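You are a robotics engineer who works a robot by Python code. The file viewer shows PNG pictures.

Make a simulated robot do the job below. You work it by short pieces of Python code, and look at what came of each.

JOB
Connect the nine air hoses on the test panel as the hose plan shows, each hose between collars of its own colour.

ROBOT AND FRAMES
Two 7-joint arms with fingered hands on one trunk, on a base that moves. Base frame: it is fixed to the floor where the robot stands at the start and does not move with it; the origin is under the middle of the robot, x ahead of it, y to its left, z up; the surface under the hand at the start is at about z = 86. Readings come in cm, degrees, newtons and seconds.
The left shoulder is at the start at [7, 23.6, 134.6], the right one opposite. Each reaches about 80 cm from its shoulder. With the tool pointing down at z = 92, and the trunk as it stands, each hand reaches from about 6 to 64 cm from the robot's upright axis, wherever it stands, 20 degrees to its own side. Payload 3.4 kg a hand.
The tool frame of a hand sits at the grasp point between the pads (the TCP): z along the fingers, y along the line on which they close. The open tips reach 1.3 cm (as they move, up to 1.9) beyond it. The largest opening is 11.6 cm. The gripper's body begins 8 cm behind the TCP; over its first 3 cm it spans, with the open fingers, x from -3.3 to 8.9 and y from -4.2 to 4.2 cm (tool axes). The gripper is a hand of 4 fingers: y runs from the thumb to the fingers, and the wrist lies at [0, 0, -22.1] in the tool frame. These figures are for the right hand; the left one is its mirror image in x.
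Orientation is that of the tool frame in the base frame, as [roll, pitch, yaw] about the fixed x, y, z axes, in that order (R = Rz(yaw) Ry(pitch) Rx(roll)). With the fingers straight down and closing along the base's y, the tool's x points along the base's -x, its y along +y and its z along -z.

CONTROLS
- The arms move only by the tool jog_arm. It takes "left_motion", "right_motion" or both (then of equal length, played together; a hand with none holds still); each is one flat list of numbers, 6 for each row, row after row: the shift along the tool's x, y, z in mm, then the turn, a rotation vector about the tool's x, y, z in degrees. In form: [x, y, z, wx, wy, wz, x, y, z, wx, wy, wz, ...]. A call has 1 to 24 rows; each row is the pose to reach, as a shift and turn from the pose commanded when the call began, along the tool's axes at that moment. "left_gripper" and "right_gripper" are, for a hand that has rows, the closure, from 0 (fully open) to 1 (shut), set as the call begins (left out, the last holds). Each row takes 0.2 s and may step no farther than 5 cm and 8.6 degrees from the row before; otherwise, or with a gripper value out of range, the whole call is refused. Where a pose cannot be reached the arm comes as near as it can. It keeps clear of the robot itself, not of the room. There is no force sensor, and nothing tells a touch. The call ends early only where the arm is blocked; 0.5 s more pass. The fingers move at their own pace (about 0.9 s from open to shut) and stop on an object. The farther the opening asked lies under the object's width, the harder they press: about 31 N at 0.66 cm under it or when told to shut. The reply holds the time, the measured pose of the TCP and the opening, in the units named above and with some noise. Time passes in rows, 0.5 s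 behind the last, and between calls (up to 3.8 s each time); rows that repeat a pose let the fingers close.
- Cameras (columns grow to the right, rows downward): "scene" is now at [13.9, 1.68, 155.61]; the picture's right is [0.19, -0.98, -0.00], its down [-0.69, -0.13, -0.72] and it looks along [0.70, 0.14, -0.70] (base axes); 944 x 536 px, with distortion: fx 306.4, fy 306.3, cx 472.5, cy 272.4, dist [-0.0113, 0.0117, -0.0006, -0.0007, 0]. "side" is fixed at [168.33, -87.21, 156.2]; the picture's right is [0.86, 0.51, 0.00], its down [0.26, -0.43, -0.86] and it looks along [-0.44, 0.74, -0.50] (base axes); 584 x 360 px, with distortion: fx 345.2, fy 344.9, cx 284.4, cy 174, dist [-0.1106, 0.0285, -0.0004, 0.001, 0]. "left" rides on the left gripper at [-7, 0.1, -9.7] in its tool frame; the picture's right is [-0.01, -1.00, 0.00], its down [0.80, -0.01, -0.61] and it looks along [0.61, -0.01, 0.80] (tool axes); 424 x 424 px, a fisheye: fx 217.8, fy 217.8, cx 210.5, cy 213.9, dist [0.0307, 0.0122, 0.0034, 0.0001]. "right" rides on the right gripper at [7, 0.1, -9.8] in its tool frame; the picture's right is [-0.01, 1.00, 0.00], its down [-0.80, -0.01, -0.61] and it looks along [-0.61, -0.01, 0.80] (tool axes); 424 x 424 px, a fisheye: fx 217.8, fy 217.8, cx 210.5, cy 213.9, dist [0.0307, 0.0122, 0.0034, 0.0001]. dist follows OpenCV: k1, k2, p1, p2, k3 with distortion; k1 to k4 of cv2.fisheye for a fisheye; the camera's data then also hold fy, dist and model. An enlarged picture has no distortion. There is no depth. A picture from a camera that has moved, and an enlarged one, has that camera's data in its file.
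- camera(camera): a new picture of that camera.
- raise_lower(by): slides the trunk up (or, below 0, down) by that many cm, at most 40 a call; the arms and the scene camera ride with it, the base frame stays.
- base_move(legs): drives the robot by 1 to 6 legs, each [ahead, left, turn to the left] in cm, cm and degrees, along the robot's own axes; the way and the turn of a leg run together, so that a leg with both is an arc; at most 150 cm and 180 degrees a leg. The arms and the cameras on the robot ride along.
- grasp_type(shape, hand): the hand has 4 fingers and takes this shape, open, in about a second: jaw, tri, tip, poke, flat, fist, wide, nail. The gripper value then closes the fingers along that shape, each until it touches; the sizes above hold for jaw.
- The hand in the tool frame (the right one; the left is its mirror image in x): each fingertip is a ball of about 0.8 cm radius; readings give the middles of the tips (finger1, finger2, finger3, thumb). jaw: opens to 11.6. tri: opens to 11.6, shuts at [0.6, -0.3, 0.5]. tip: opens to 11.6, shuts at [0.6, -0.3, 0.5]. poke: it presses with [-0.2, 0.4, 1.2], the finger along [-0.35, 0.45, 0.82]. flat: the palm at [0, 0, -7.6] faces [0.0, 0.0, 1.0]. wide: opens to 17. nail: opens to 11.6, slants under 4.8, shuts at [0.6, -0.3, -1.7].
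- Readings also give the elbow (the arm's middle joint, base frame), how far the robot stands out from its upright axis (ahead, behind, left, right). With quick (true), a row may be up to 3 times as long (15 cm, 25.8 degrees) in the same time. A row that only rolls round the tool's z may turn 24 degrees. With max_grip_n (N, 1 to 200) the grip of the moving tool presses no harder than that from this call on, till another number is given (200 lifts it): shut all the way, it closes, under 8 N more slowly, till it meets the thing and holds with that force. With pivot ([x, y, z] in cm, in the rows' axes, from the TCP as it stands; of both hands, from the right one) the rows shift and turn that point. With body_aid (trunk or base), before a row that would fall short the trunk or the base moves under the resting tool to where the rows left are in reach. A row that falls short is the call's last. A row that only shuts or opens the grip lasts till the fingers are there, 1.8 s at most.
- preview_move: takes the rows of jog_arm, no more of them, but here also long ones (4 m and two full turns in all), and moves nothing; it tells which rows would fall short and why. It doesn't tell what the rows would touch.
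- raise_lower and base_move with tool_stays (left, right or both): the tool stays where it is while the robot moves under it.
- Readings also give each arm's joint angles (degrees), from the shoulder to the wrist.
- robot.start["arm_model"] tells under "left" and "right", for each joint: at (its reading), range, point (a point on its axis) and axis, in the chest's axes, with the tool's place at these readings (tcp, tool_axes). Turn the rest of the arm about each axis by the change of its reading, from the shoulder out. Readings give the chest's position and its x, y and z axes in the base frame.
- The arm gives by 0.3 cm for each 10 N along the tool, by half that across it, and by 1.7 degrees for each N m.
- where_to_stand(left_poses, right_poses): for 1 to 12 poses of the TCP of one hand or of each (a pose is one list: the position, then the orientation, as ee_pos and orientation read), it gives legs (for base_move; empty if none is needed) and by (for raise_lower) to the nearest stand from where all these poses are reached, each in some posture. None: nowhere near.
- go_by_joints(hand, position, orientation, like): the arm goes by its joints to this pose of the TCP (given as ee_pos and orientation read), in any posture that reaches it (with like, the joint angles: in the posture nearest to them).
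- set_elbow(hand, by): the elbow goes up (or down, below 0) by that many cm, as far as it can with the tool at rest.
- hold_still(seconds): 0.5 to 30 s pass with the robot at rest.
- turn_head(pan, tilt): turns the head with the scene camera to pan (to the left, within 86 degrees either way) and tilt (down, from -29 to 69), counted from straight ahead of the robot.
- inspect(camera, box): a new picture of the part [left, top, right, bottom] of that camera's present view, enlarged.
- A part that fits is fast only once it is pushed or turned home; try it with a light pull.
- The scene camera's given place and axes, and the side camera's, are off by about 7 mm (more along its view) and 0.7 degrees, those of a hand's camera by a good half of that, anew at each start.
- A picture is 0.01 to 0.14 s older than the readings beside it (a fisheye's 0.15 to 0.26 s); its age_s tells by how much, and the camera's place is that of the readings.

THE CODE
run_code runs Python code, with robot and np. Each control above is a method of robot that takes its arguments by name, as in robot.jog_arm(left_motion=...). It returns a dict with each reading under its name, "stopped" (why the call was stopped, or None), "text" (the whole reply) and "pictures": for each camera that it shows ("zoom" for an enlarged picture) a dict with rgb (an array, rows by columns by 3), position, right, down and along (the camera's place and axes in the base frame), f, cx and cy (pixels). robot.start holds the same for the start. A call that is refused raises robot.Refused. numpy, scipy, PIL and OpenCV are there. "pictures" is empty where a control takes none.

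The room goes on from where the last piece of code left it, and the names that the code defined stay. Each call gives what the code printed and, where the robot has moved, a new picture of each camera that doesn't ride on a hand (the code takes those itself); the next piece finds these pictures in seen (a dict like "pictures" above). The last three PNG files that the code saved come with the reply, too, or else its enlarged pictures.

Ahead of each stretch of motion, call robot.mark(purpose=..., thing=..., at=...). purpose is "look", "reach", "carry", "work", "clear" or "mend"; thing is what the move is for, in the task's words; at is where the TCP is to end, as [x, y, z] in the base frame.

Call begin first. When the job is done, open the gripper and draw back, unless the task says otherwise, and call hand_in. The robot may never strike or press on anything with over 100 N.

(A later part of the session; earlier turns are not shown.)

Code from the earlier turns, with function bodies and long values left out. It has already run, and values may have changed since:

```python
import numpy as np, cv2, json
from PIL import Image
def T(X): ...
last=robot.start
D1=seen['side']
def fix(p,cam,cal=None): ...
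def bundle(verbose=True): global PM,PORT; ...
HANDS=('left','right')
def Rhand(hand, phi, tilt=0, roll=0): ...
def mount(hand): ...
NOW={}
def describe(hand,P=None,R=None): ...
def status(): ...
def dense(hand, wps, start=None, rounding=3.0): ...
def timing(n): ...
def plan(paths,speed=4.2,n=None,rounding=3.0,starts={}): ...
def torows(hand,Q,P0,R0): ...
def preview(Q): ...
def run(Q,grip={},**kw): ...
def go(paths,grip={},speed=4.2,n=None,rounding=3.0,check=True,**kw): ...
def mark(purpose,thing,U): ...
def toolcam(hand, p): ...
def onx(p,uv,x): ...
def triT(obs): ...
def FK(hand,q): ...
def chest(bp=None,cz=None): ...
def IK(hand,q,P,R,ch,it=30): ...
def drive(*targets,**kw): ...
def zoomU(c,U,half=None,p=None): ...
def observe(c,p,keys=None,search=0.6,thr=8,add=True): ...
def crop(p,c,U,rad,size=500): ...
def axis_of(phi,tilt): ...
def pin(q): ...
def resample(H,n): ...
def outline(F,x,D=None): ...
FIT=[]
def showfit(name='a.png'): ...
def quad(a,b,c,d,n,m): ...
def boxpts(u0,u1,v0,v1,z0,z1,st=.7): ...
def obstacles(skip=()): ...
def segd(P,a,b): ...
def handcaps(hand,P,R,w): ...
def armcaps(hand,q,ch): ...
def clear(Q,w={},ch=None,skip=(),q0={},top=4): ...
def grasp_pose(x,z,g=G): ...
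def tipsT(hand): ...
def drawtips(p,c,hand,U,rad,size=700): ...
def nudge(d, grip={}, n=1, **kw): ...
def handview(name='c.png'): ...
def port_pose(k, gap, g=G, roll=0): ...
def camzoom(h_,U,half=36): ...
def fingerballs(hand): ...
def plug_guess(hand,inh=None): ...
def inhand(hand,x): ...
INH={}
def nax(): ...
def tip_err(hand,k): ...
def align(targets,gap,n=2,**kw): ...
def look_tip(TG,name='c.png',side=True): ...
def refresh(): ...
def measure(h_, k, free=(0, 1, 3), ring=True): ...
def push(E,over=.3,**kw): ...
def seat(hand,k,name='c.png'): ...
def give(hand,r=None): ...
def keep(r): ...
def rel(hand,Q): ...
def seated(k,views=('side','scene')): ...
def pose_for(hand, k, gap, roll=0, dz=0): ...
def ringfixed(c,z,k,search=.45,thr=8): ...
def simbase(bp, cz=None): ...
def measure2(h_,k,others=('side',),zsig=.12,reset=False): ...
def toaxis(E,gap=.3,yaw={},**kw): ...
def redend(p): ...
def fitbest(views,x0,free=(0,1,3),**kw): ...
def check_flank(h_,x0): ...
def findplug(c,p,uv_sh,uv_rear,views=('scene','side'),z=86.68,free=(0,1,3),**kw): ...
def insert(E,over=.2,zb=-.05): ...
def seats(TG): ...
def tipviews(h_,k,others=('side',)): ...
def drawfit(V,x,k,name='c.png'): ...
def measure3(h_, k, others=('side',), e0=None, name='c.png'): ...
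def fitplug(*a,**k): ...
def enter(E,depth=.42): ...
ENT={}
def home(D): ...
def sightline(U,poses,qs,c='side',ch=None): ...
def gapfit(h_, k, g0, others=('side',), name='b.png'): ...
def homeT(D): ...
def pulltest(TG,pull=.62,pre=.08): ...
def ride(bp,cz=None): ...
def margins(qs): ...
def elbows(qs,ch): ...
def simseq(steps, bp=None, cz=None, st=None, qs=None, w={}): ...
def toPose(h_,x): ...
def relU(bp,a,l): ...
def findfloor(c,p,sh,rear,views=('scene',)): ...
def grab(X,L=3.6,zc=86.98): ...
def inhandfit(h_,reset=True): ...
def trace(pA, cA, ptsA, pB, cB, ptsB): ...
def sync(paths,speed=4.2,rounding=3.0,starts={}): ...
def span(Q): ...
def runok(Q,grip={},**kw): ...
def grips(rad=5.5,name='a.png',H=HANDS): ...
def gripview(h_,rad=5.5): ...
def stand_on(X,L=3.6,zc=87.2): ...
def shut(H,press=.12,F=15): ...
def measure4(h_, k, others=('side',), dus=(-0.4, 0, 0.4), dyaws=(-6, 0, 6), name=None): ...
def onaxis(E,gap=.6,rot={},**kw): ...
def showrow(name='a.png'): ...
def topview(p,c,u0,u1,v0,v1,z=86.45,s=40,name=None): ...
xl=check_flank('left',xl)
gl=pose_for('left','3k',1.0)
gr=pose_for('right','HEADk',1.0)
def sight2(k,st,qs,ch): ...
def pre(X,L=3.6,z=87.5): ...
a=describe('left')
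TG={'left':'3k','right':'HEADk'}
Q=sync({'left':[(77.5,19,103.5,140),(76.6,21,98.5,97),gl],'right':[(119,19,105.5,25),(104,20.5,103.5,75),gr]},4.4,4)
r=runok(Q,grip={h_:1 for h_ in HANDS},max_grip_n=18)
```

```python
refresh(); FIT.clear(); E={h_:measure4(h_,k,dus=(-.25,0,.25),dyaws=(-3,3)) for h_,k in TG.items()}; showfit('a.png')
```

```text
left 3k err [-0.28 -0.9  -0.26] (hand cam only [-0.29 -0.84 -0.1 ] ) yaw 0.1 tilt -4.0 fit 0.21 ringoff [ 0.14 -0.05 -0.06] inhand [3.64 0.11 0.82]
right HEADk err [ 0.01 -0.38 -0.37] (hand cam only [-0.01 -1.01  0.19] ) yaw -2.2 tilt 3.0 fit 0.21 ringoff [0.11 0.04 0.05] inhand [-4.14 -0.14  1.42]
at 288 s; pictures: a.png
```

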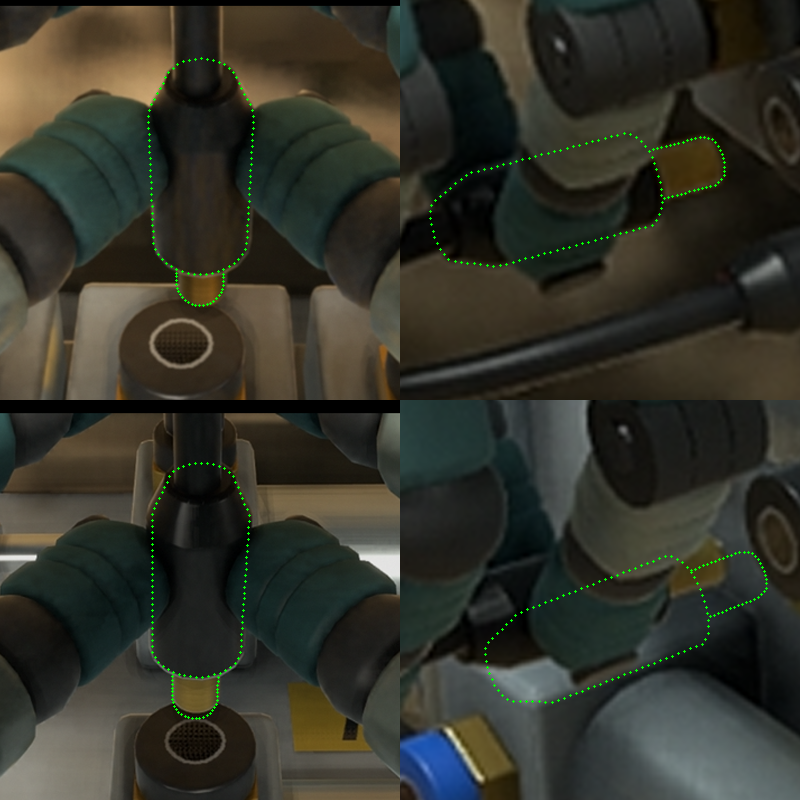

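```python
refresh(); status()
INH['right']=(np.array([-3.55,-.15,.8]),np.array([-1.,0,0]))
eR=measure3('right','HEADk',e0=np.array([0,-1.0,.17]),name='c.png')
eL=measure3('left','3k',e0=np.array([-.28,-.9,-.24]),name='b.png')
```

```text
left [76.38 21.85 93.38 90.22  0.11 -0.01] w 0.88 elb [ 55.66   5.37 131.04] q [88.5, 46.6, -119.6, 101.1, 82.1, -60.1, -31.0]
right [100.83  22.69 102.54  90.07   0.34   0.09] w 0.79 elb [128.11   8.55 128.1 ] q [79.4, 20.5, -91.7, 90.5, 79.5, -84.5, -21.2]
base [ 96.39 -23.64  88.2 ] chest z 133.21 t 288.1
ringoff [0.11 0.04 0.04]
right HEADk err [-0.02 -0.96  0.15] predicted [ 0.   -1.    0.17] 0.1
ringoff [ 0.14 -0.05 -0.06]
left 3k err [-0.28 -0.87 -0.26] predicted [-0.28 -0.9  -0.24] 0.12
at 288 s; pictures: c.png, b.png
```

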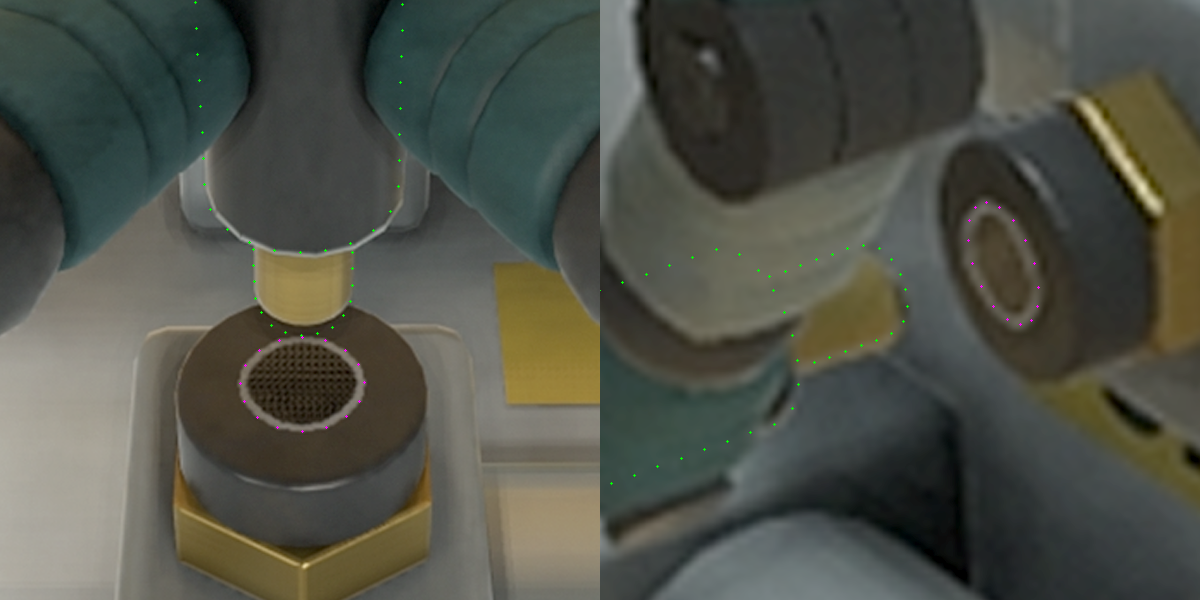

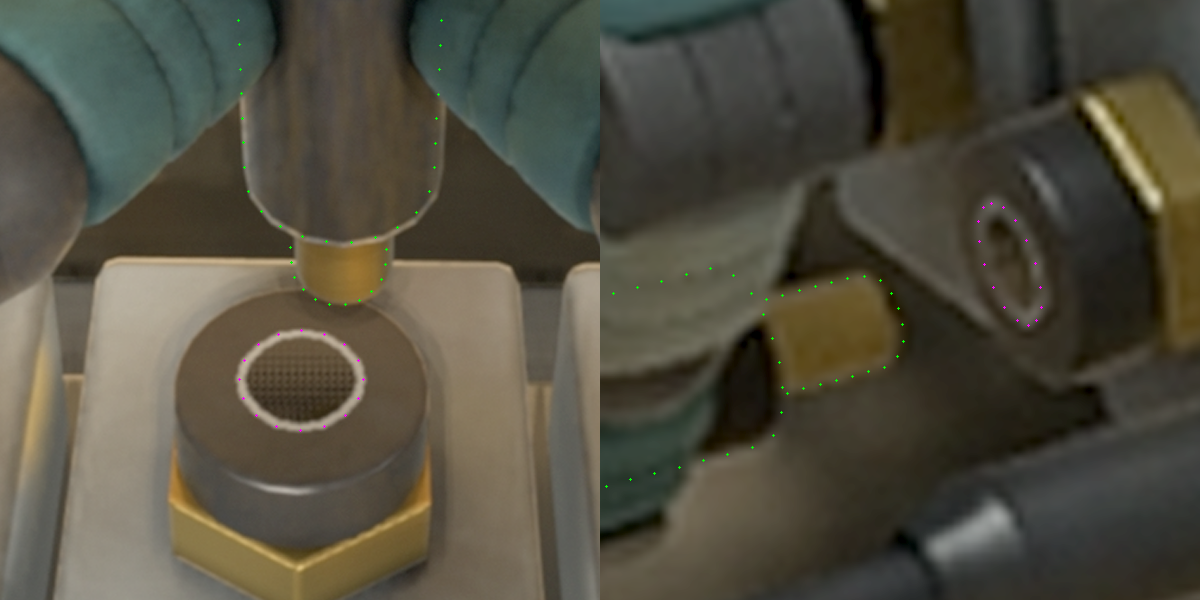

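```python
E={'left':np.array([-.3,-.88,-.25]),'right':np.array([-.02,-1.03,.12])}
mark('work','black hose: push both plugs into valve 3 and HEAD',gl+[0,2.2,0,0,0,0])
onaxis(E,.62,{'left':(0,-3)}); status()
```

```text
left [76.58 22.03 93.63 90.29  2.76 -0.24] w 0.88 elb [ 55.79   5.48 131.68] q [90.7, 46.8, -122.2, 103.4, 79.5, -57.6, -27.8]
right [100.85  23.12 102.2   90.11   0.36   0.01] w 0.79 elb [127.75   8.74 128.19] q [79.8, 20.0, -92.6, 89.2, 80.1, -83.7, -21.9]
base [ 96.39 -23.64  88.2 ] chest z 132.99 t 289.1
at 289 s; pictures: scene, side
```

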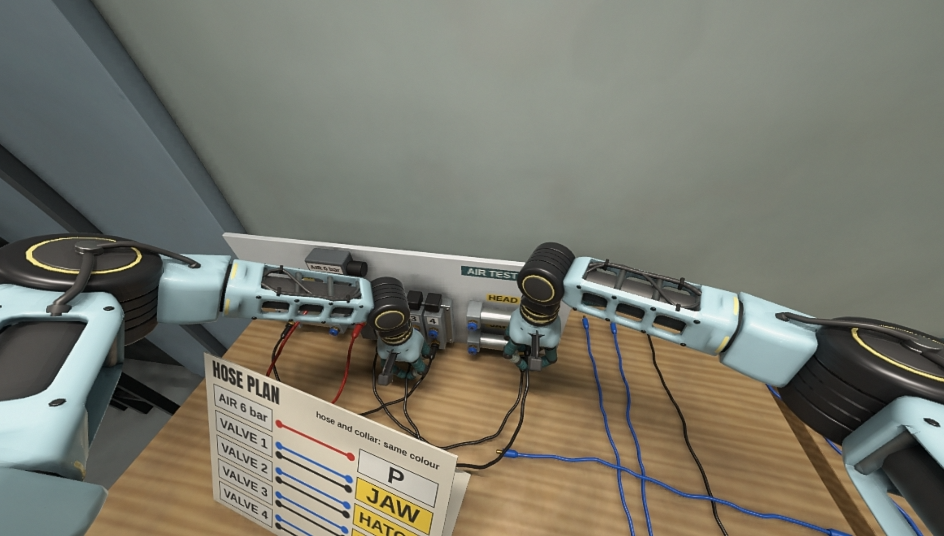

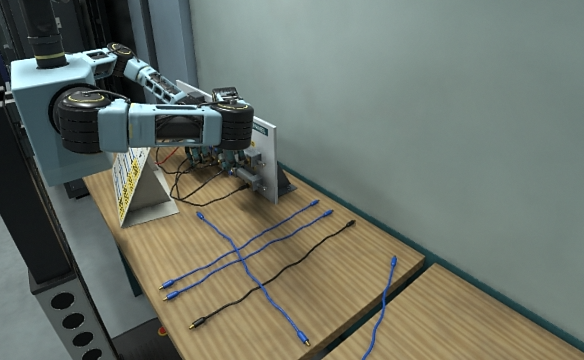

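```python
refresh()
eL=measure3('left','3k',e0=np.array([0,-.62,0]),name='b.png')
eR=measure3('right','HEADk',e0=np.array([0,-.62,0]),name='c.png'); print(last['left_fingertips'],last['right_fingertips'])
```

```text
ringoff [ 0.1  -0.01 -0.02]
left 3k err [-0.04 -0.64  0.02] predicted [ 0.   -0.62  0.  ] 0.13
ringoff [0.01 0.07 0.08]
right HEADk err [ 0.   -0.65 -0.05] predicted [ 0.   -0.62  0.  ] 0.11
[[-1.97, 0.87, 0.29], [1.85, 1.12, 0.38], [1.9, -1.18, 0.35], [-1.87, -0.89, 0.29]] [[1.88, 0.8, 0.27], [-1.91, 1.07, 0.42], [-1.83, -1.09, 0.4], [1.91, -0.75, 0.3]]
at 289 s; pictures: b.png, c.png
```

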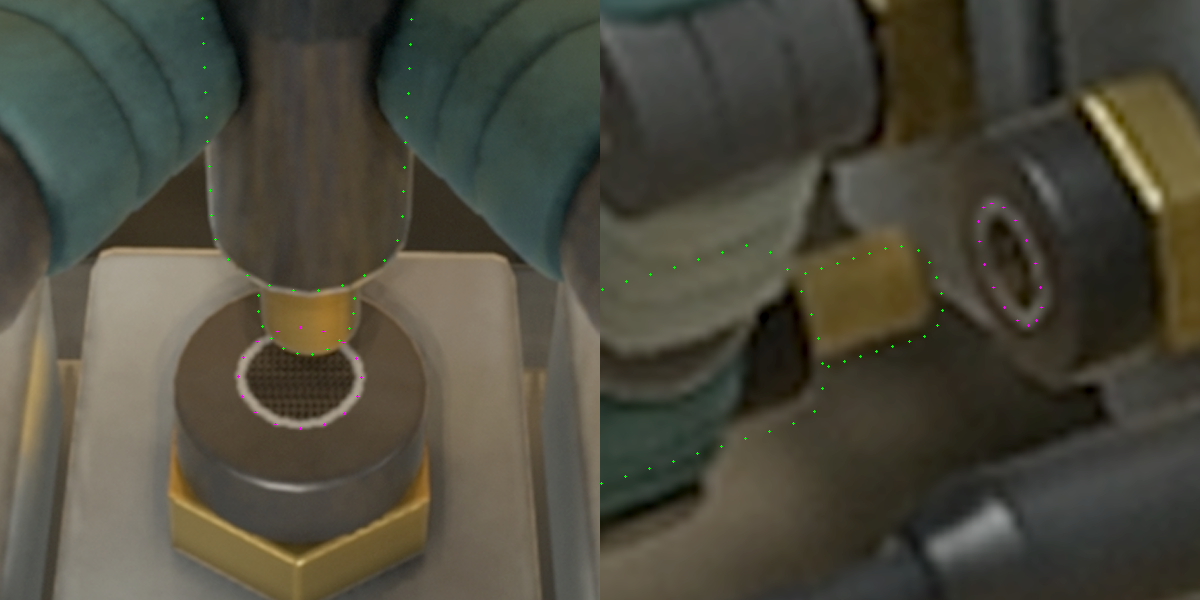

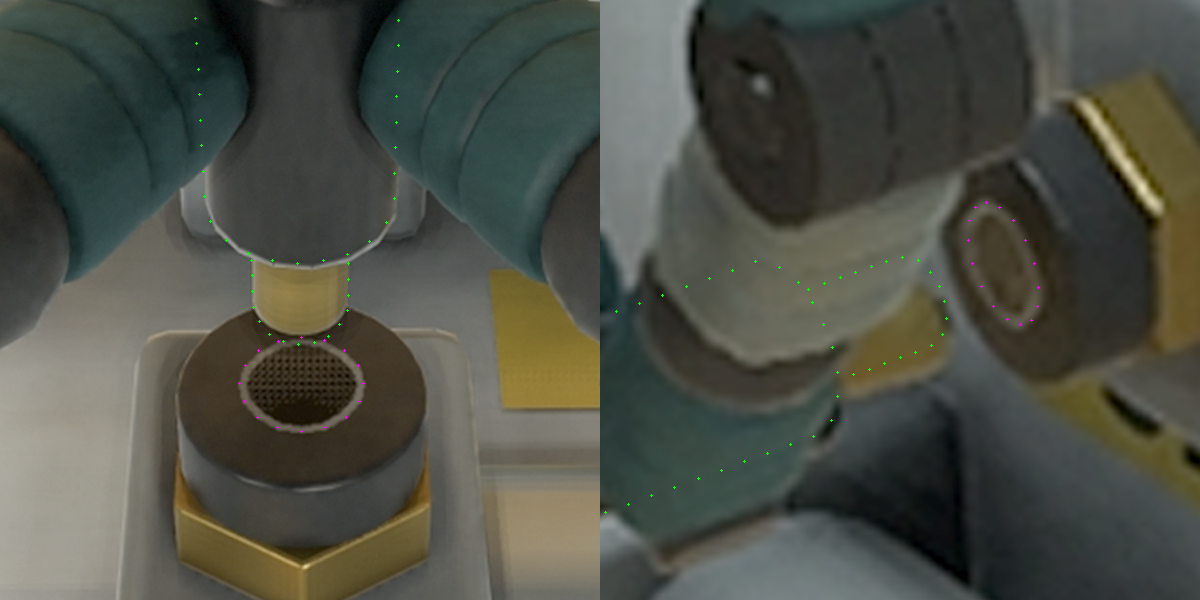

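```python
def enter(E,depth=.5):
    d={}; n=nax(); P0={h_:NOW[h_][0].copy() for h_ in E}
    for h_,e in E.items():
        gap=-e@n; lat=-(e+gap*n)
        d[h_]=[lat+t*n for t in (max(0,gap-.45),max(0,gap-.2),gap+.1,gap+depth)]; ENT[h_]=(P0[h_],e)
    nudge(d)
    for h_ in E: print(h_,'moved',NOW[h_][0]-P0[h_],'asked',d[h_][-1],last[h_+'_fingertips'])
    print('chest',T(last['chest position']))
status(); print(T(last['chest position']))
E={'left':np.array([-.06,-.75,.16]),'right':np.array([0,-.61,-.19])}
enter(E,.55)
```

```text
left [76.58 22.03 93.63 90.29  2.76 -0.24] w 0.88 elb [ 55.79   5.48 131.68] q [90.7, 46.8, -122.2, 103.4, 79.5, -57.6, -27.8]
right [100.85  23.12 102.2   90.11   0.36   0.01] w 0.79 elb [127.75   8.74 128.19] q [79.8, 20.0, -92.6, 89.2, 80.1, -83.7, -21.9]
base [ 96.39 -23.64  88.2 ] chest z 132.99 t 289.1
[ 96.4  -23.1  132.99]
left moved [-0.02  1.06 -0.17] asked [ 0.06  1.3  -0.16] [[-1.97, 0.87, 0.29], [1.85, 1.12, 0.38], [1.9, -1.18, 0.35], [-1.87, -0.89, 0.29]]
right moved [-0.01  0.89  0.31] asked [-0.    1.16  0.19] [[1.88, 0.8, 0.27], [-1.91, 1.07, 0.42], [-1.83, -1.09, 0.4], [1.91, -0.75, 0.3]]
chest [ 96.36 -23.24 133.04]
at 290 s; pictures: scene, side
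```

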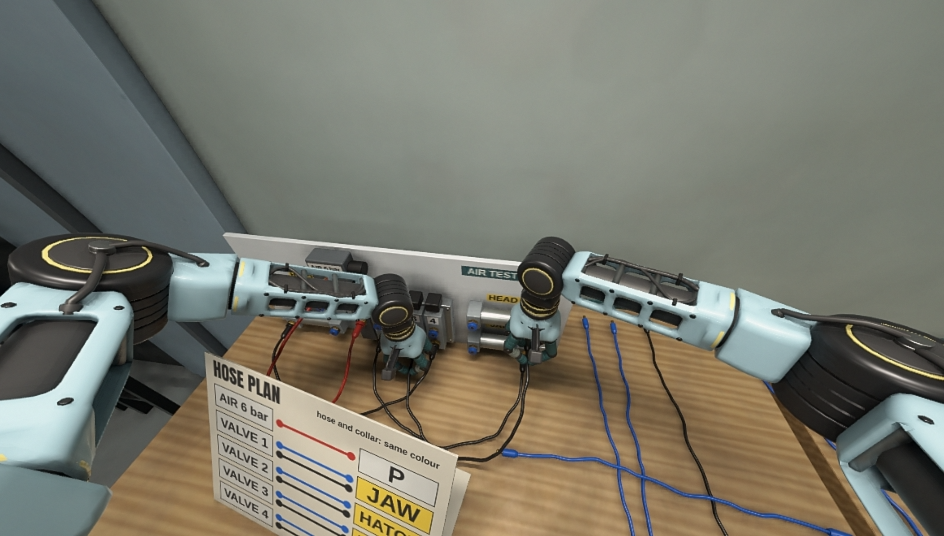

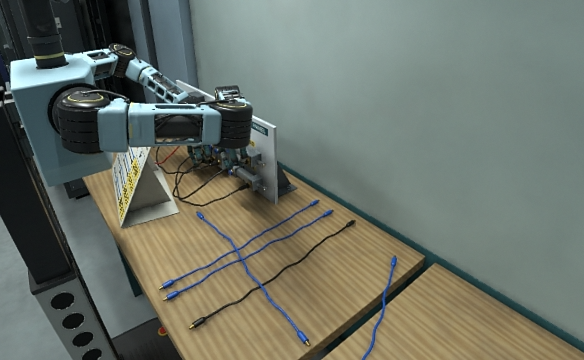

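```python
refresh(); seats(TG); status()
```

```text
left [76.56 23.08 93.47 90.36  3.   -0.2 ] w 0.88 elb [ 55.9    5.91 131.57] q [90.0, 45.3, -121.5, 100.5, 80.5, -57.4, -29.2]
right [100.84  24.01 102.51  90.18   0.34   0.  ] w 0.79 elb [127.32   9.08 128.46] q [80.0, 18.9, -92.1, 86.3, 80.6, -83.9, -23.9]
base [ 96.39 -23.65  88.2 ] chest z 133.04 t 290.2
at 290 s; pictures: c.png
```

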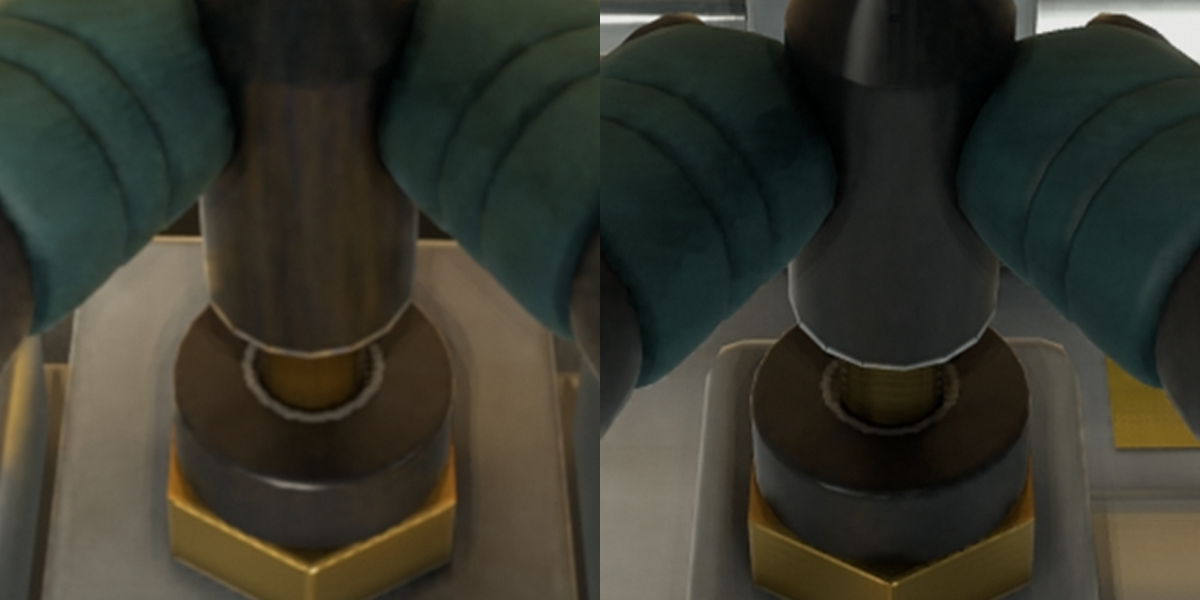

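```python
homeT({'left':[.03,1.42,0],'right':[0,1.42,-.06]})
```

```text
left moved [0.16 0.51 0.13] asked [0.03, 1.42, 0] [[-1.97, 0.87, 0.29], [1.85, 1.12, 0.38], [1.9, -1.18, 0.35], [-1.87, -0.89, 0.29]] 0.88
right moved [-0.12  0.61 -0.05] asked [0, 1.42, -0.06] [[1.88, 0.8, 0.27], [-1.91, 1.07, 0.42], [-1.83, -1.09, 0.4], [1.91, -0.75, 0.3]] 0.78
chest [ 0.04 -0.76 -0.03]
at 291 s; pictures: scene, side
```

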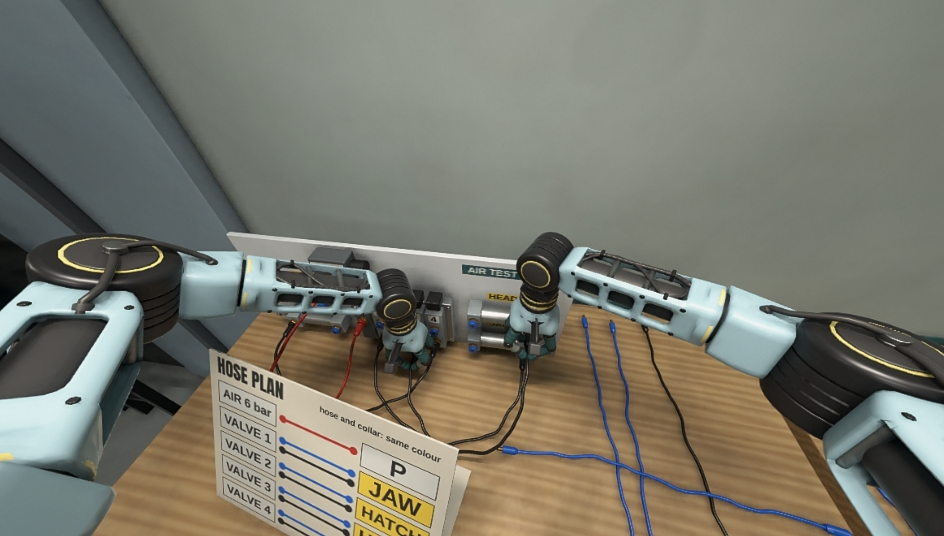

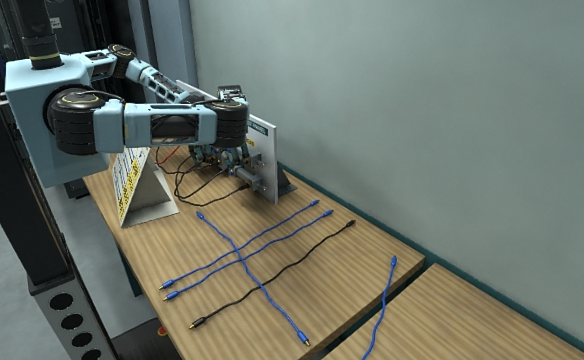

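```python
refresh(); seats(TG)
```

```text
at 291 s; pictures: c.png
```

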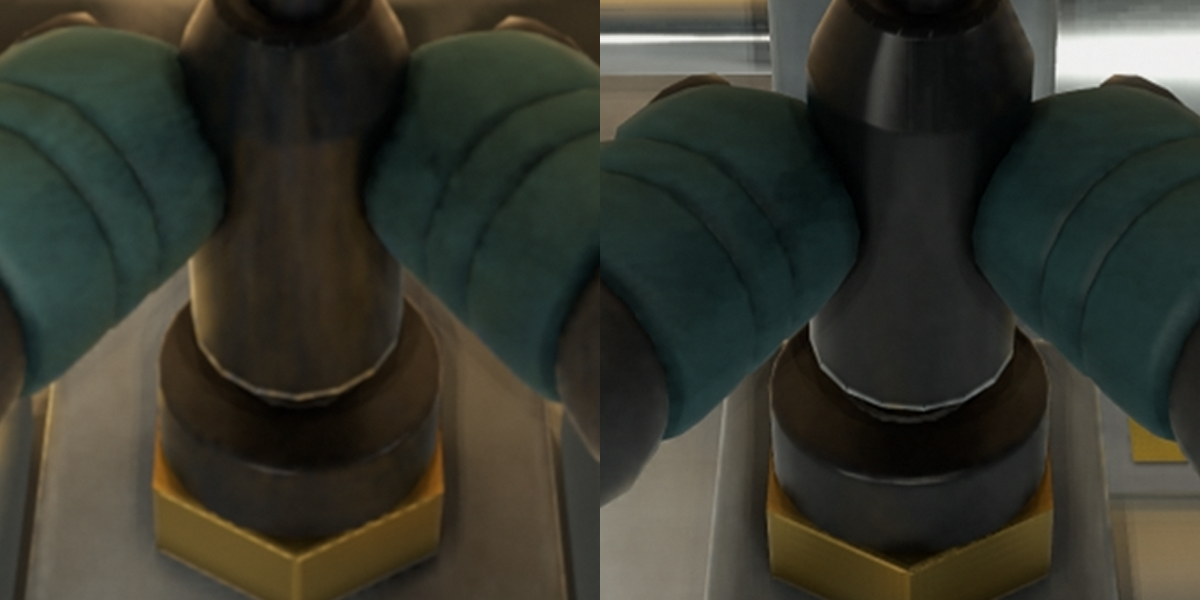

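```python
homeT({'left':[0,.4,0],'right':[0,.4,0]})
```

```text
left moved [-0.19  0.52 -0.18] asked [0, 0.4, 0] [[-1.97, 0.87, 0.29], [1.85, 1.12, 0.38], [1.9, -1.18, 0.35], [-1.87, -0.89, 0.29]] 0.88
right moved [0.08 0.82 0.25] asked [0, 0.4, 0] [[1.92, 0.61, 0.21], [-1.91, 0.62, 0.21], [-1.92, -0.76, 0.13], [1.89, -0.61, 0.18]] 0.68
chest [0.08 0.18 0.02]
at 293 s; pictures: scene, side
```

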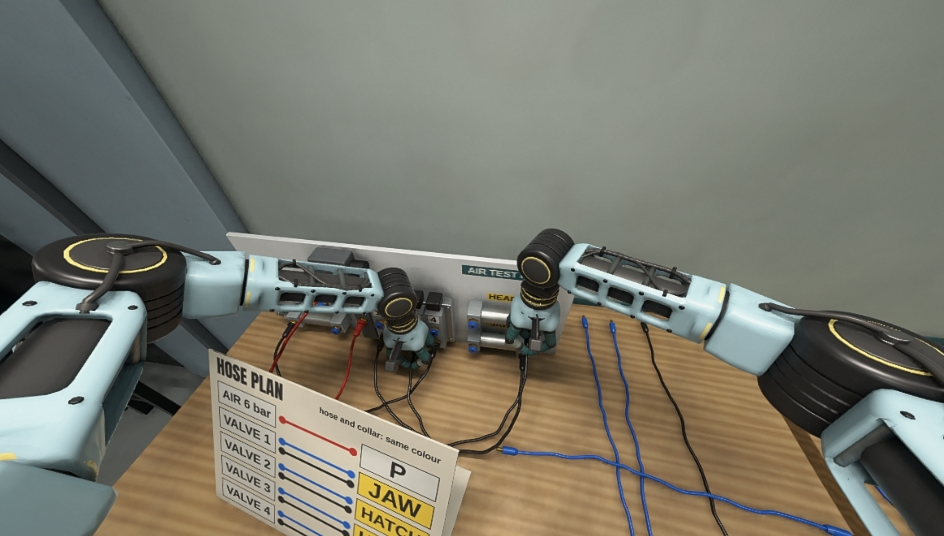

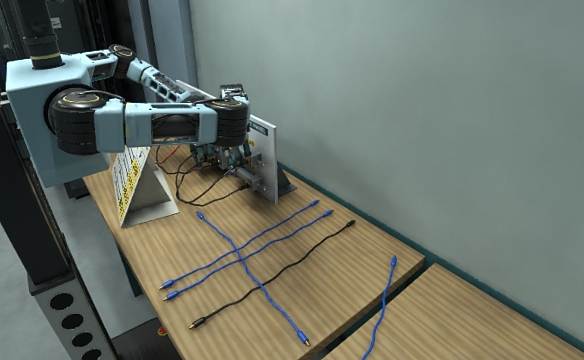

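```python
refresh(); seats(TG); print(T(last['chest position']))
```

```text
[ 96.49 -23.83 133.03]
at 294 s; pictures: c.png
```

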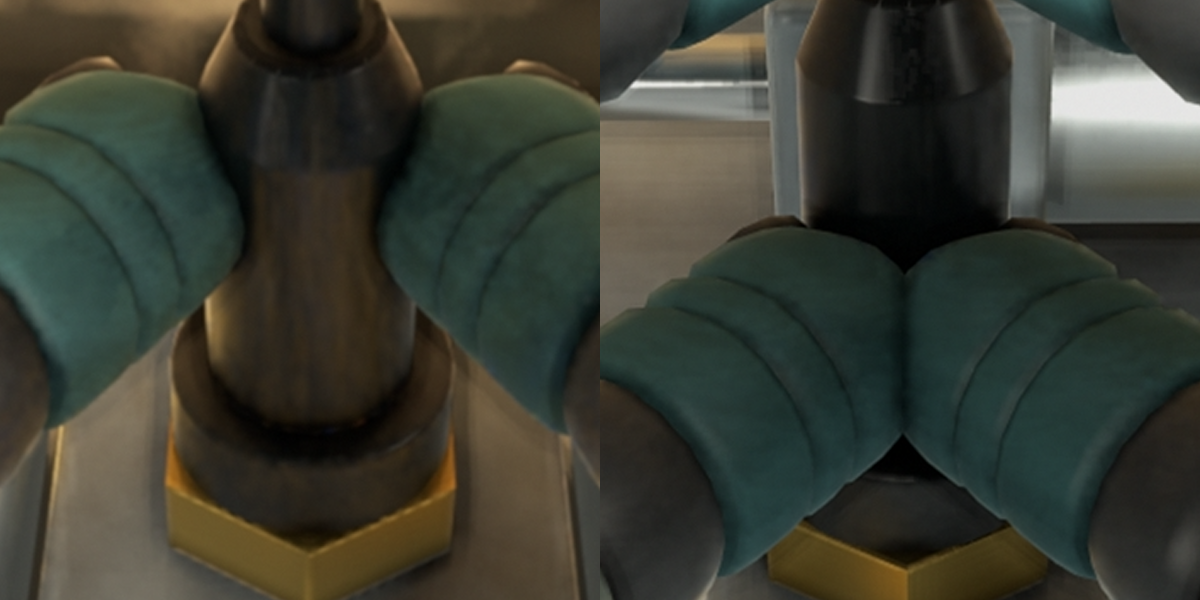

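```python
status(); V=tipviews('right','HEADk')
z=zoomU('side',PORT['HEADk']-nax()*2.5); v=crop(z,'side',PORT['HEADk']-nax()*2.5,5,700)
Image.fromarray(np.clip((v['rgb']/255.)**.7*255,0,255).astype(np.uint8)).save('a.png'); grips(5,'b.png',('right',))
```

```text
left [76.53 24.11 93.42 90.32  2.71 -0.08] w 0.88 elb [ 56.84   6.44 131.27] q [88.8, 43.2, -120.2, 95.6, 83.2, -57.8, -32.8]
right [100.8   25.44 102.71  90.05   0.47  -0.13] w 0.68 elb [126.21   9.06 128.48] q [80.0, 16.5, -91.5, 80.1, 81.1, -84.1, -27.7]
base [ 96.39 -23.63  88.2 ] chest z 133.03 t 292.7
ringoff None
at 297 s; pictures: a.png, b.png
```

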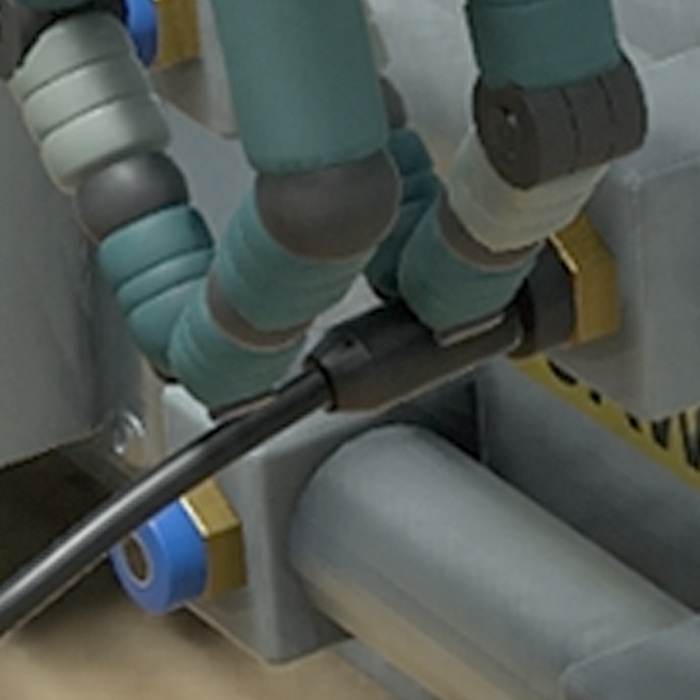

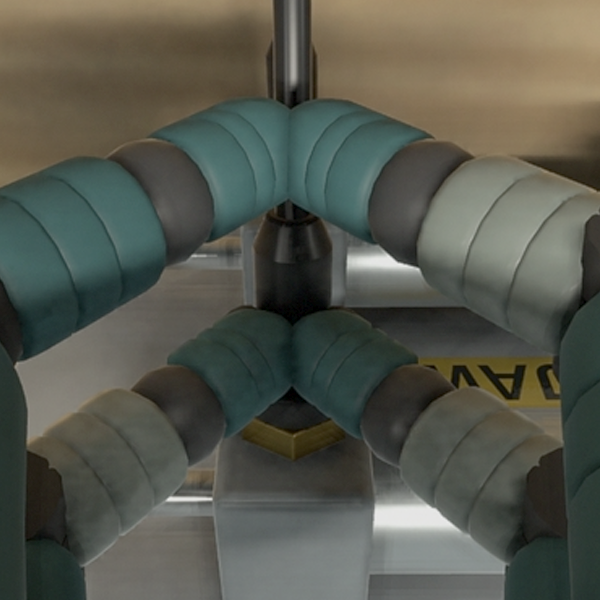

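```python
mark('mend','black hose: grip the plug in HEAD anew',(100.85,24.5,101.8))
V0=seat('left','3k'); P0=NOW['left'][0].copy(); c0=T(last['chest position'])
nudge({'left':[[0,0,0],[0,-.4,0],[0,-.8,0],[0,-1.05,0],[0,-1.05,0]],'right':[[0,0,.25],[0,-.6,.3],[0,-1.4,.1],[0,-1.7,-.4],[0,-1.72,-.67]]},grip={'right':.79})
print('left moved',NOW['left'][0]-P0,'chest',T(last['chest position'])-c0); status()
```

```text
left moved [ 0.12 -0.14  0.02] chest [-0.18  0.66 -0.02]
left [76.66 23.96 93.45 90.19  3.01 -0.14] w 0.88 elb [ 56.28   6.12 131.49] q [89.3, 44.5, -120.5, 98.3, 81.4, -57.7, -30.8]
right [100.84  24.34 101.61  90.06   0.13  -0.09] w 2.4 elb [127.09   8.86 127.6 ] q [78.9, 18.4, -92.0, 84.7, 79.7, -83.4, -24.9]
base [ 96.39 -23.62  88.2 ] chest z 133.01 t 298.4
at 298 s; pictures: scene, side, c.png
```

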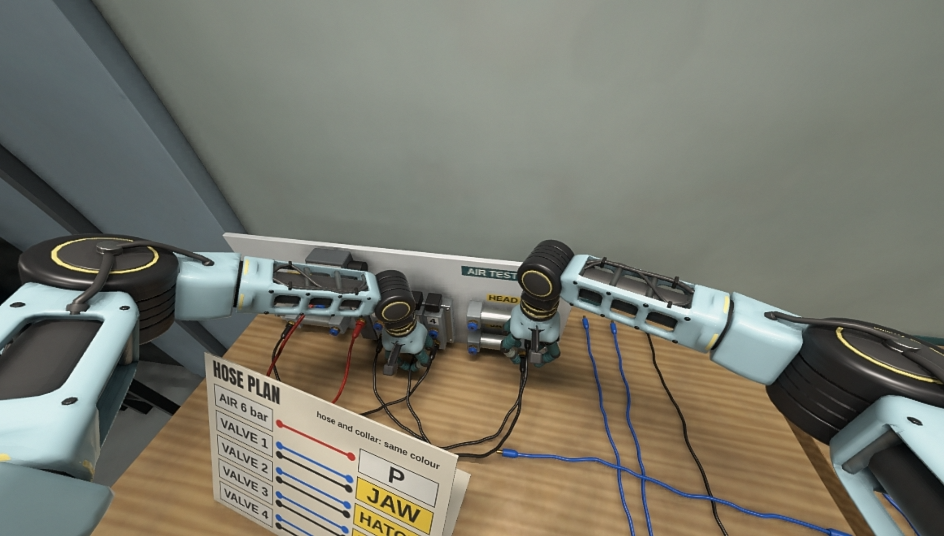

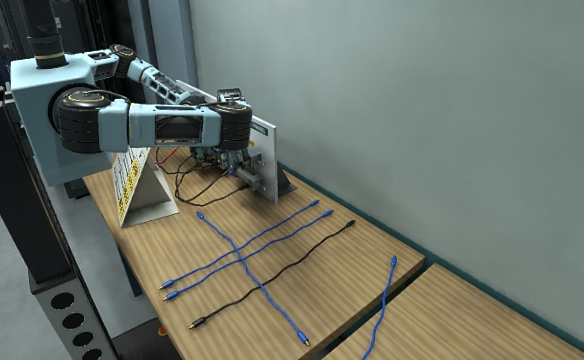

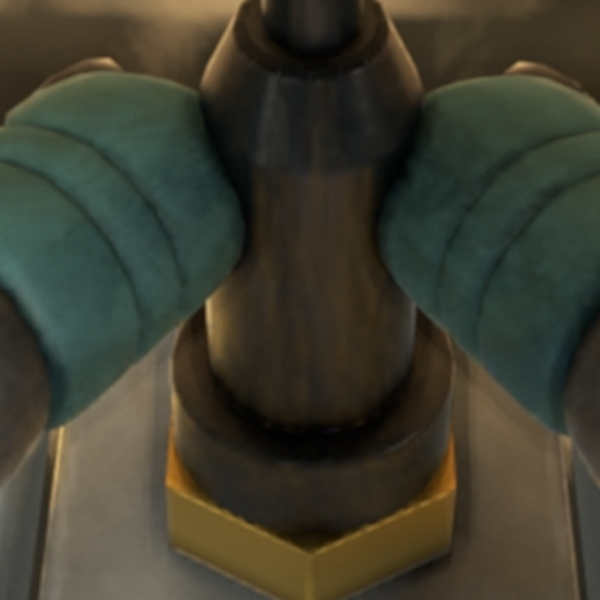

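```python
refresh(); seats(TG)
z=zoomU('side',PORT['HEADk']-nax()*2.5); v=crop(z,'side',PORT['HEADk']-nax()*2.5,5,600)
Image.fromarray(np.clip((v['rgb']/255.)**.7*255,0,255).astype(np.uint8)).save('a.png'); grips(5,'b.png',('right',))
```

```text
at 298 s; pictures: c.png, a.png, b.png
```

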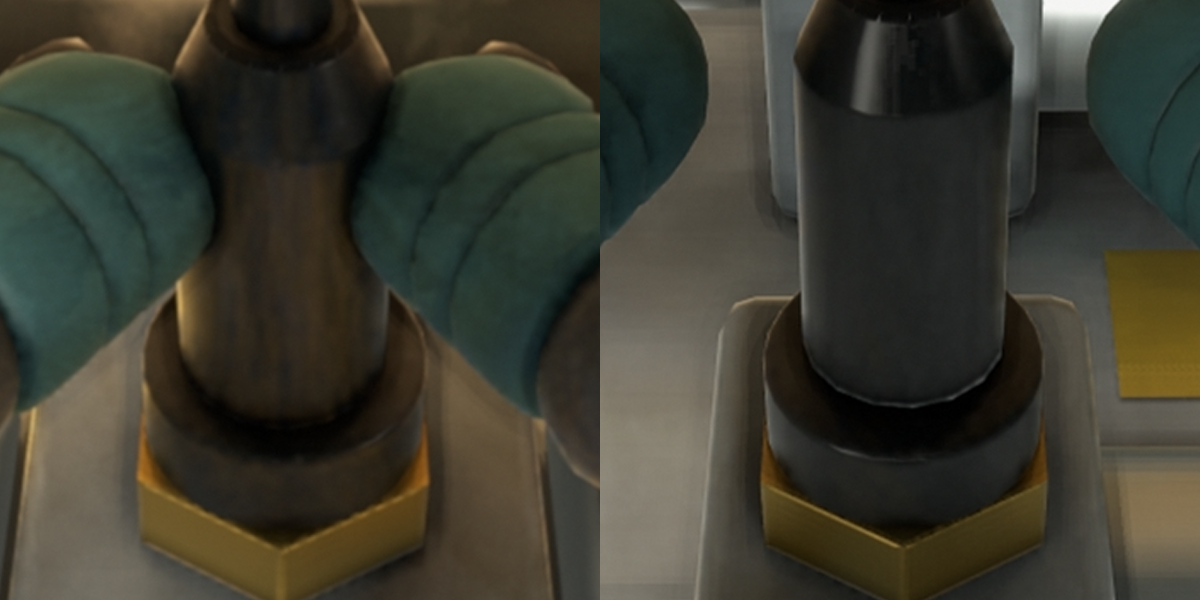

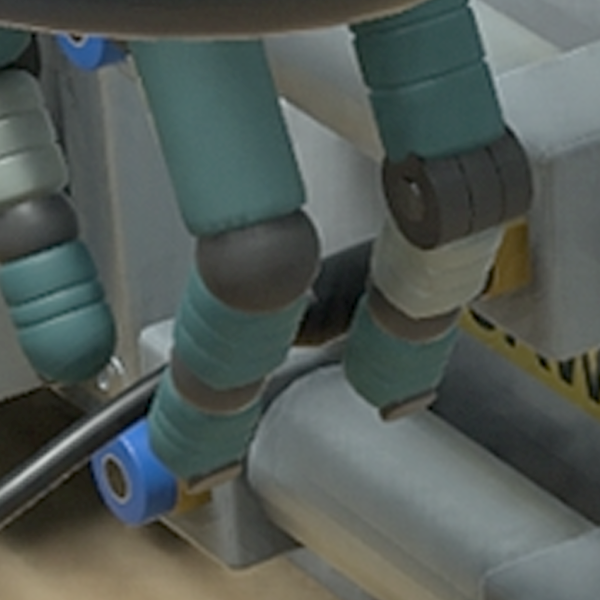

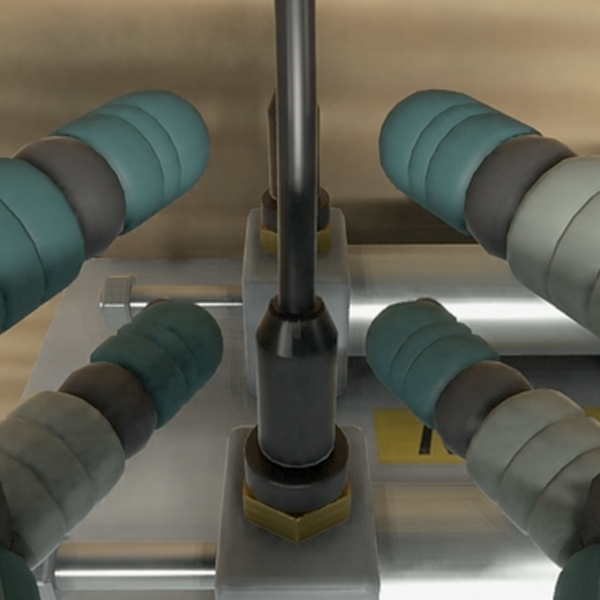

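```python
P0=NOW['left'][0].copy(); c0=T(last['chest position'])
nudge({'right':[[0,.15,.15]]*3},grip={'right':1},max_grip_n=25); print(describe('right'),last['right_fingertips'],last['right_width'])
mark('work','black hose: press the HEAD plug home, try both plugs',(100.85,24.9,101.8))
nudge({'left':[[0,-.25,0],[0,-.5,0]],'right':[[0,.35,0],[0,.6,0]]})
print('left moved',NOW['left'][0]-P0,'chest',T(last['chest position'])-c0); status(); print(last['left_fingertips'],last['right_fingertips'])
```

```text
[100.77  24.52 101.72  90.12   0.07  -0.14] [[1.96, 1.08, 0.52], [-1.86, 1.39, 0.49], [-1.91, -1.49, 0.44], [1.9, -0.68, 0.62]] 0.1
left moved [-0.08 -0.03 -0.07] chest [ 0.02 -0.02  0.01]
left [76.58 23.93 93.38 90.39  3.43 -0.21] w 0.88 elb [ 56.1    6.21 131.5 ] q [89.3, 44.8, -120.5, 98.9, 80.7, -57.5, -30.2]
right [100.7   24.71 101.69  90.25  -0.21  -0.04] w 0.0 elb [126.89   8.9  127.82] q [79.0, 17.7, -91.8, 83.2, 80.2, -83.8, -25.9]
base [ 96.39 -23.64  88.2 ] chest z 133.02 t 300.5
[[-1.97, 0.87, 0.29], [1.85, 1.12, 0.38], [1.9, -1.18, 0.35], [-1.87, -0.89, 0.29]] [[1.97, 0.73, 0.48], [-1.87, 1.08, 0.41], [-1.92, -1.19, 0.47], [1.88, -0.62, 0.58]]
at 300 s; pictures: scene, side
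```

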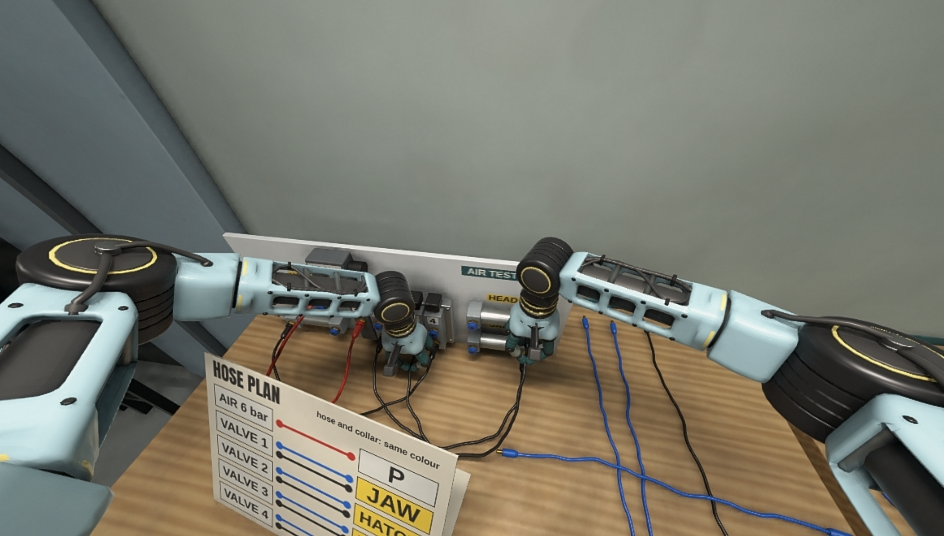

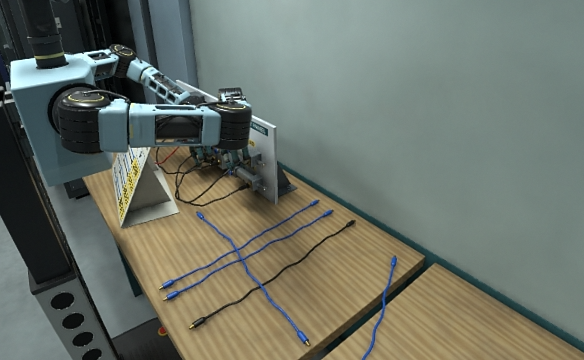

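```python
refresh(); seats(TG)
```

```text
at 300 s; pictures: c.png
```

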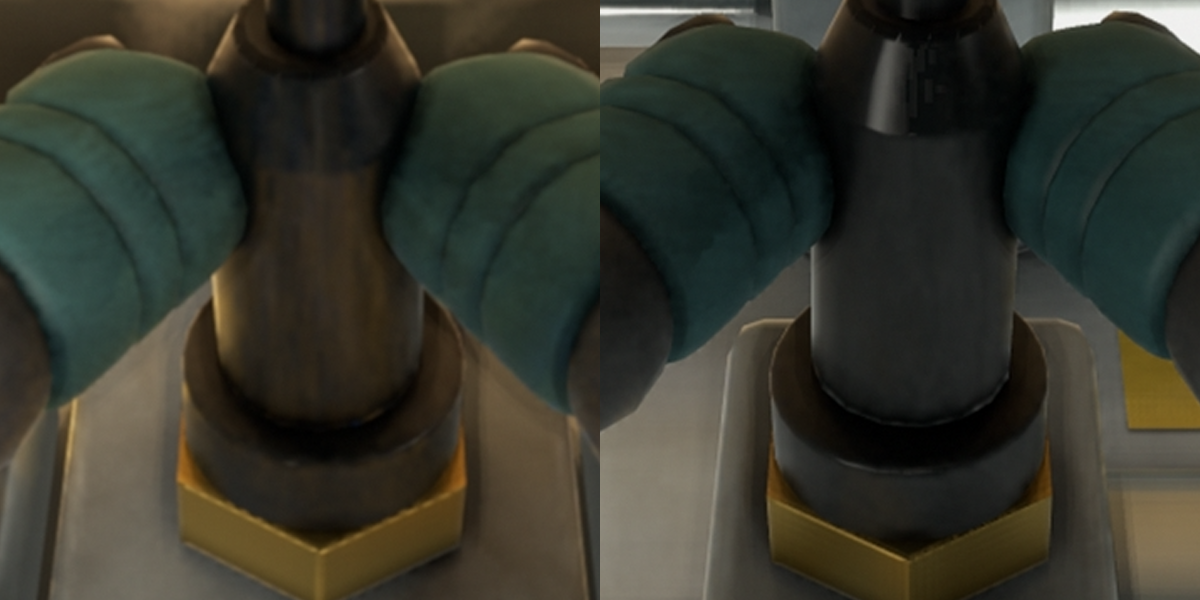

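```python
P0=NOW['right'][0].copy(); c0=T(last['chest position'])
nudge({'left':[[0,.3,0],[0,.45,0],[0,.45,0]],'right':[[0,.2,0],[0,.45,0],[0,.45,0]]},grip={'left':.84})
print('right moved',NOW['right'][0]-P0,'chest',T(last['chest position'])-c0)
pulltest({'right':'HEADk'},pull=1.35,pre=-.3); print(T(last['chest position'])); status()
```

```text
right moved [0.05 0.04 0.11] chest [ 0.05 -0.46  0.01]
right moved under pull [-0.03 -0.09 -0.02] [[1.97, 0.73, 0.48], [-1.92, 1.2, 0.41], [-1.92, -1.19, 0.47], [1.88, -0.62, 0.58]]
chest [-0.11  0.76 -0.05]
[ 96.28 -22.89 132.98]
left [76.55 24.27 93.11 90.18  2.98 -0.22] w 1.75 elb [ 56.37   5.96 131.24] q [89.0, 44.6, -120.3, 98.1, 81.2, -57.6, -31.1]
right [100.72  24.65 101.77  90.15   0.11   0.01] w 0.0 elb [127.22   8.64 127.7 ] q [78.9, 18.5, -91.6, 84.9, 79.6, -83.9, -24.9]
base [ 96.39 -23.61  88.3 ] chest z 132.98 t 303.5
at 304 s; pictures: scene, side, c.png
```

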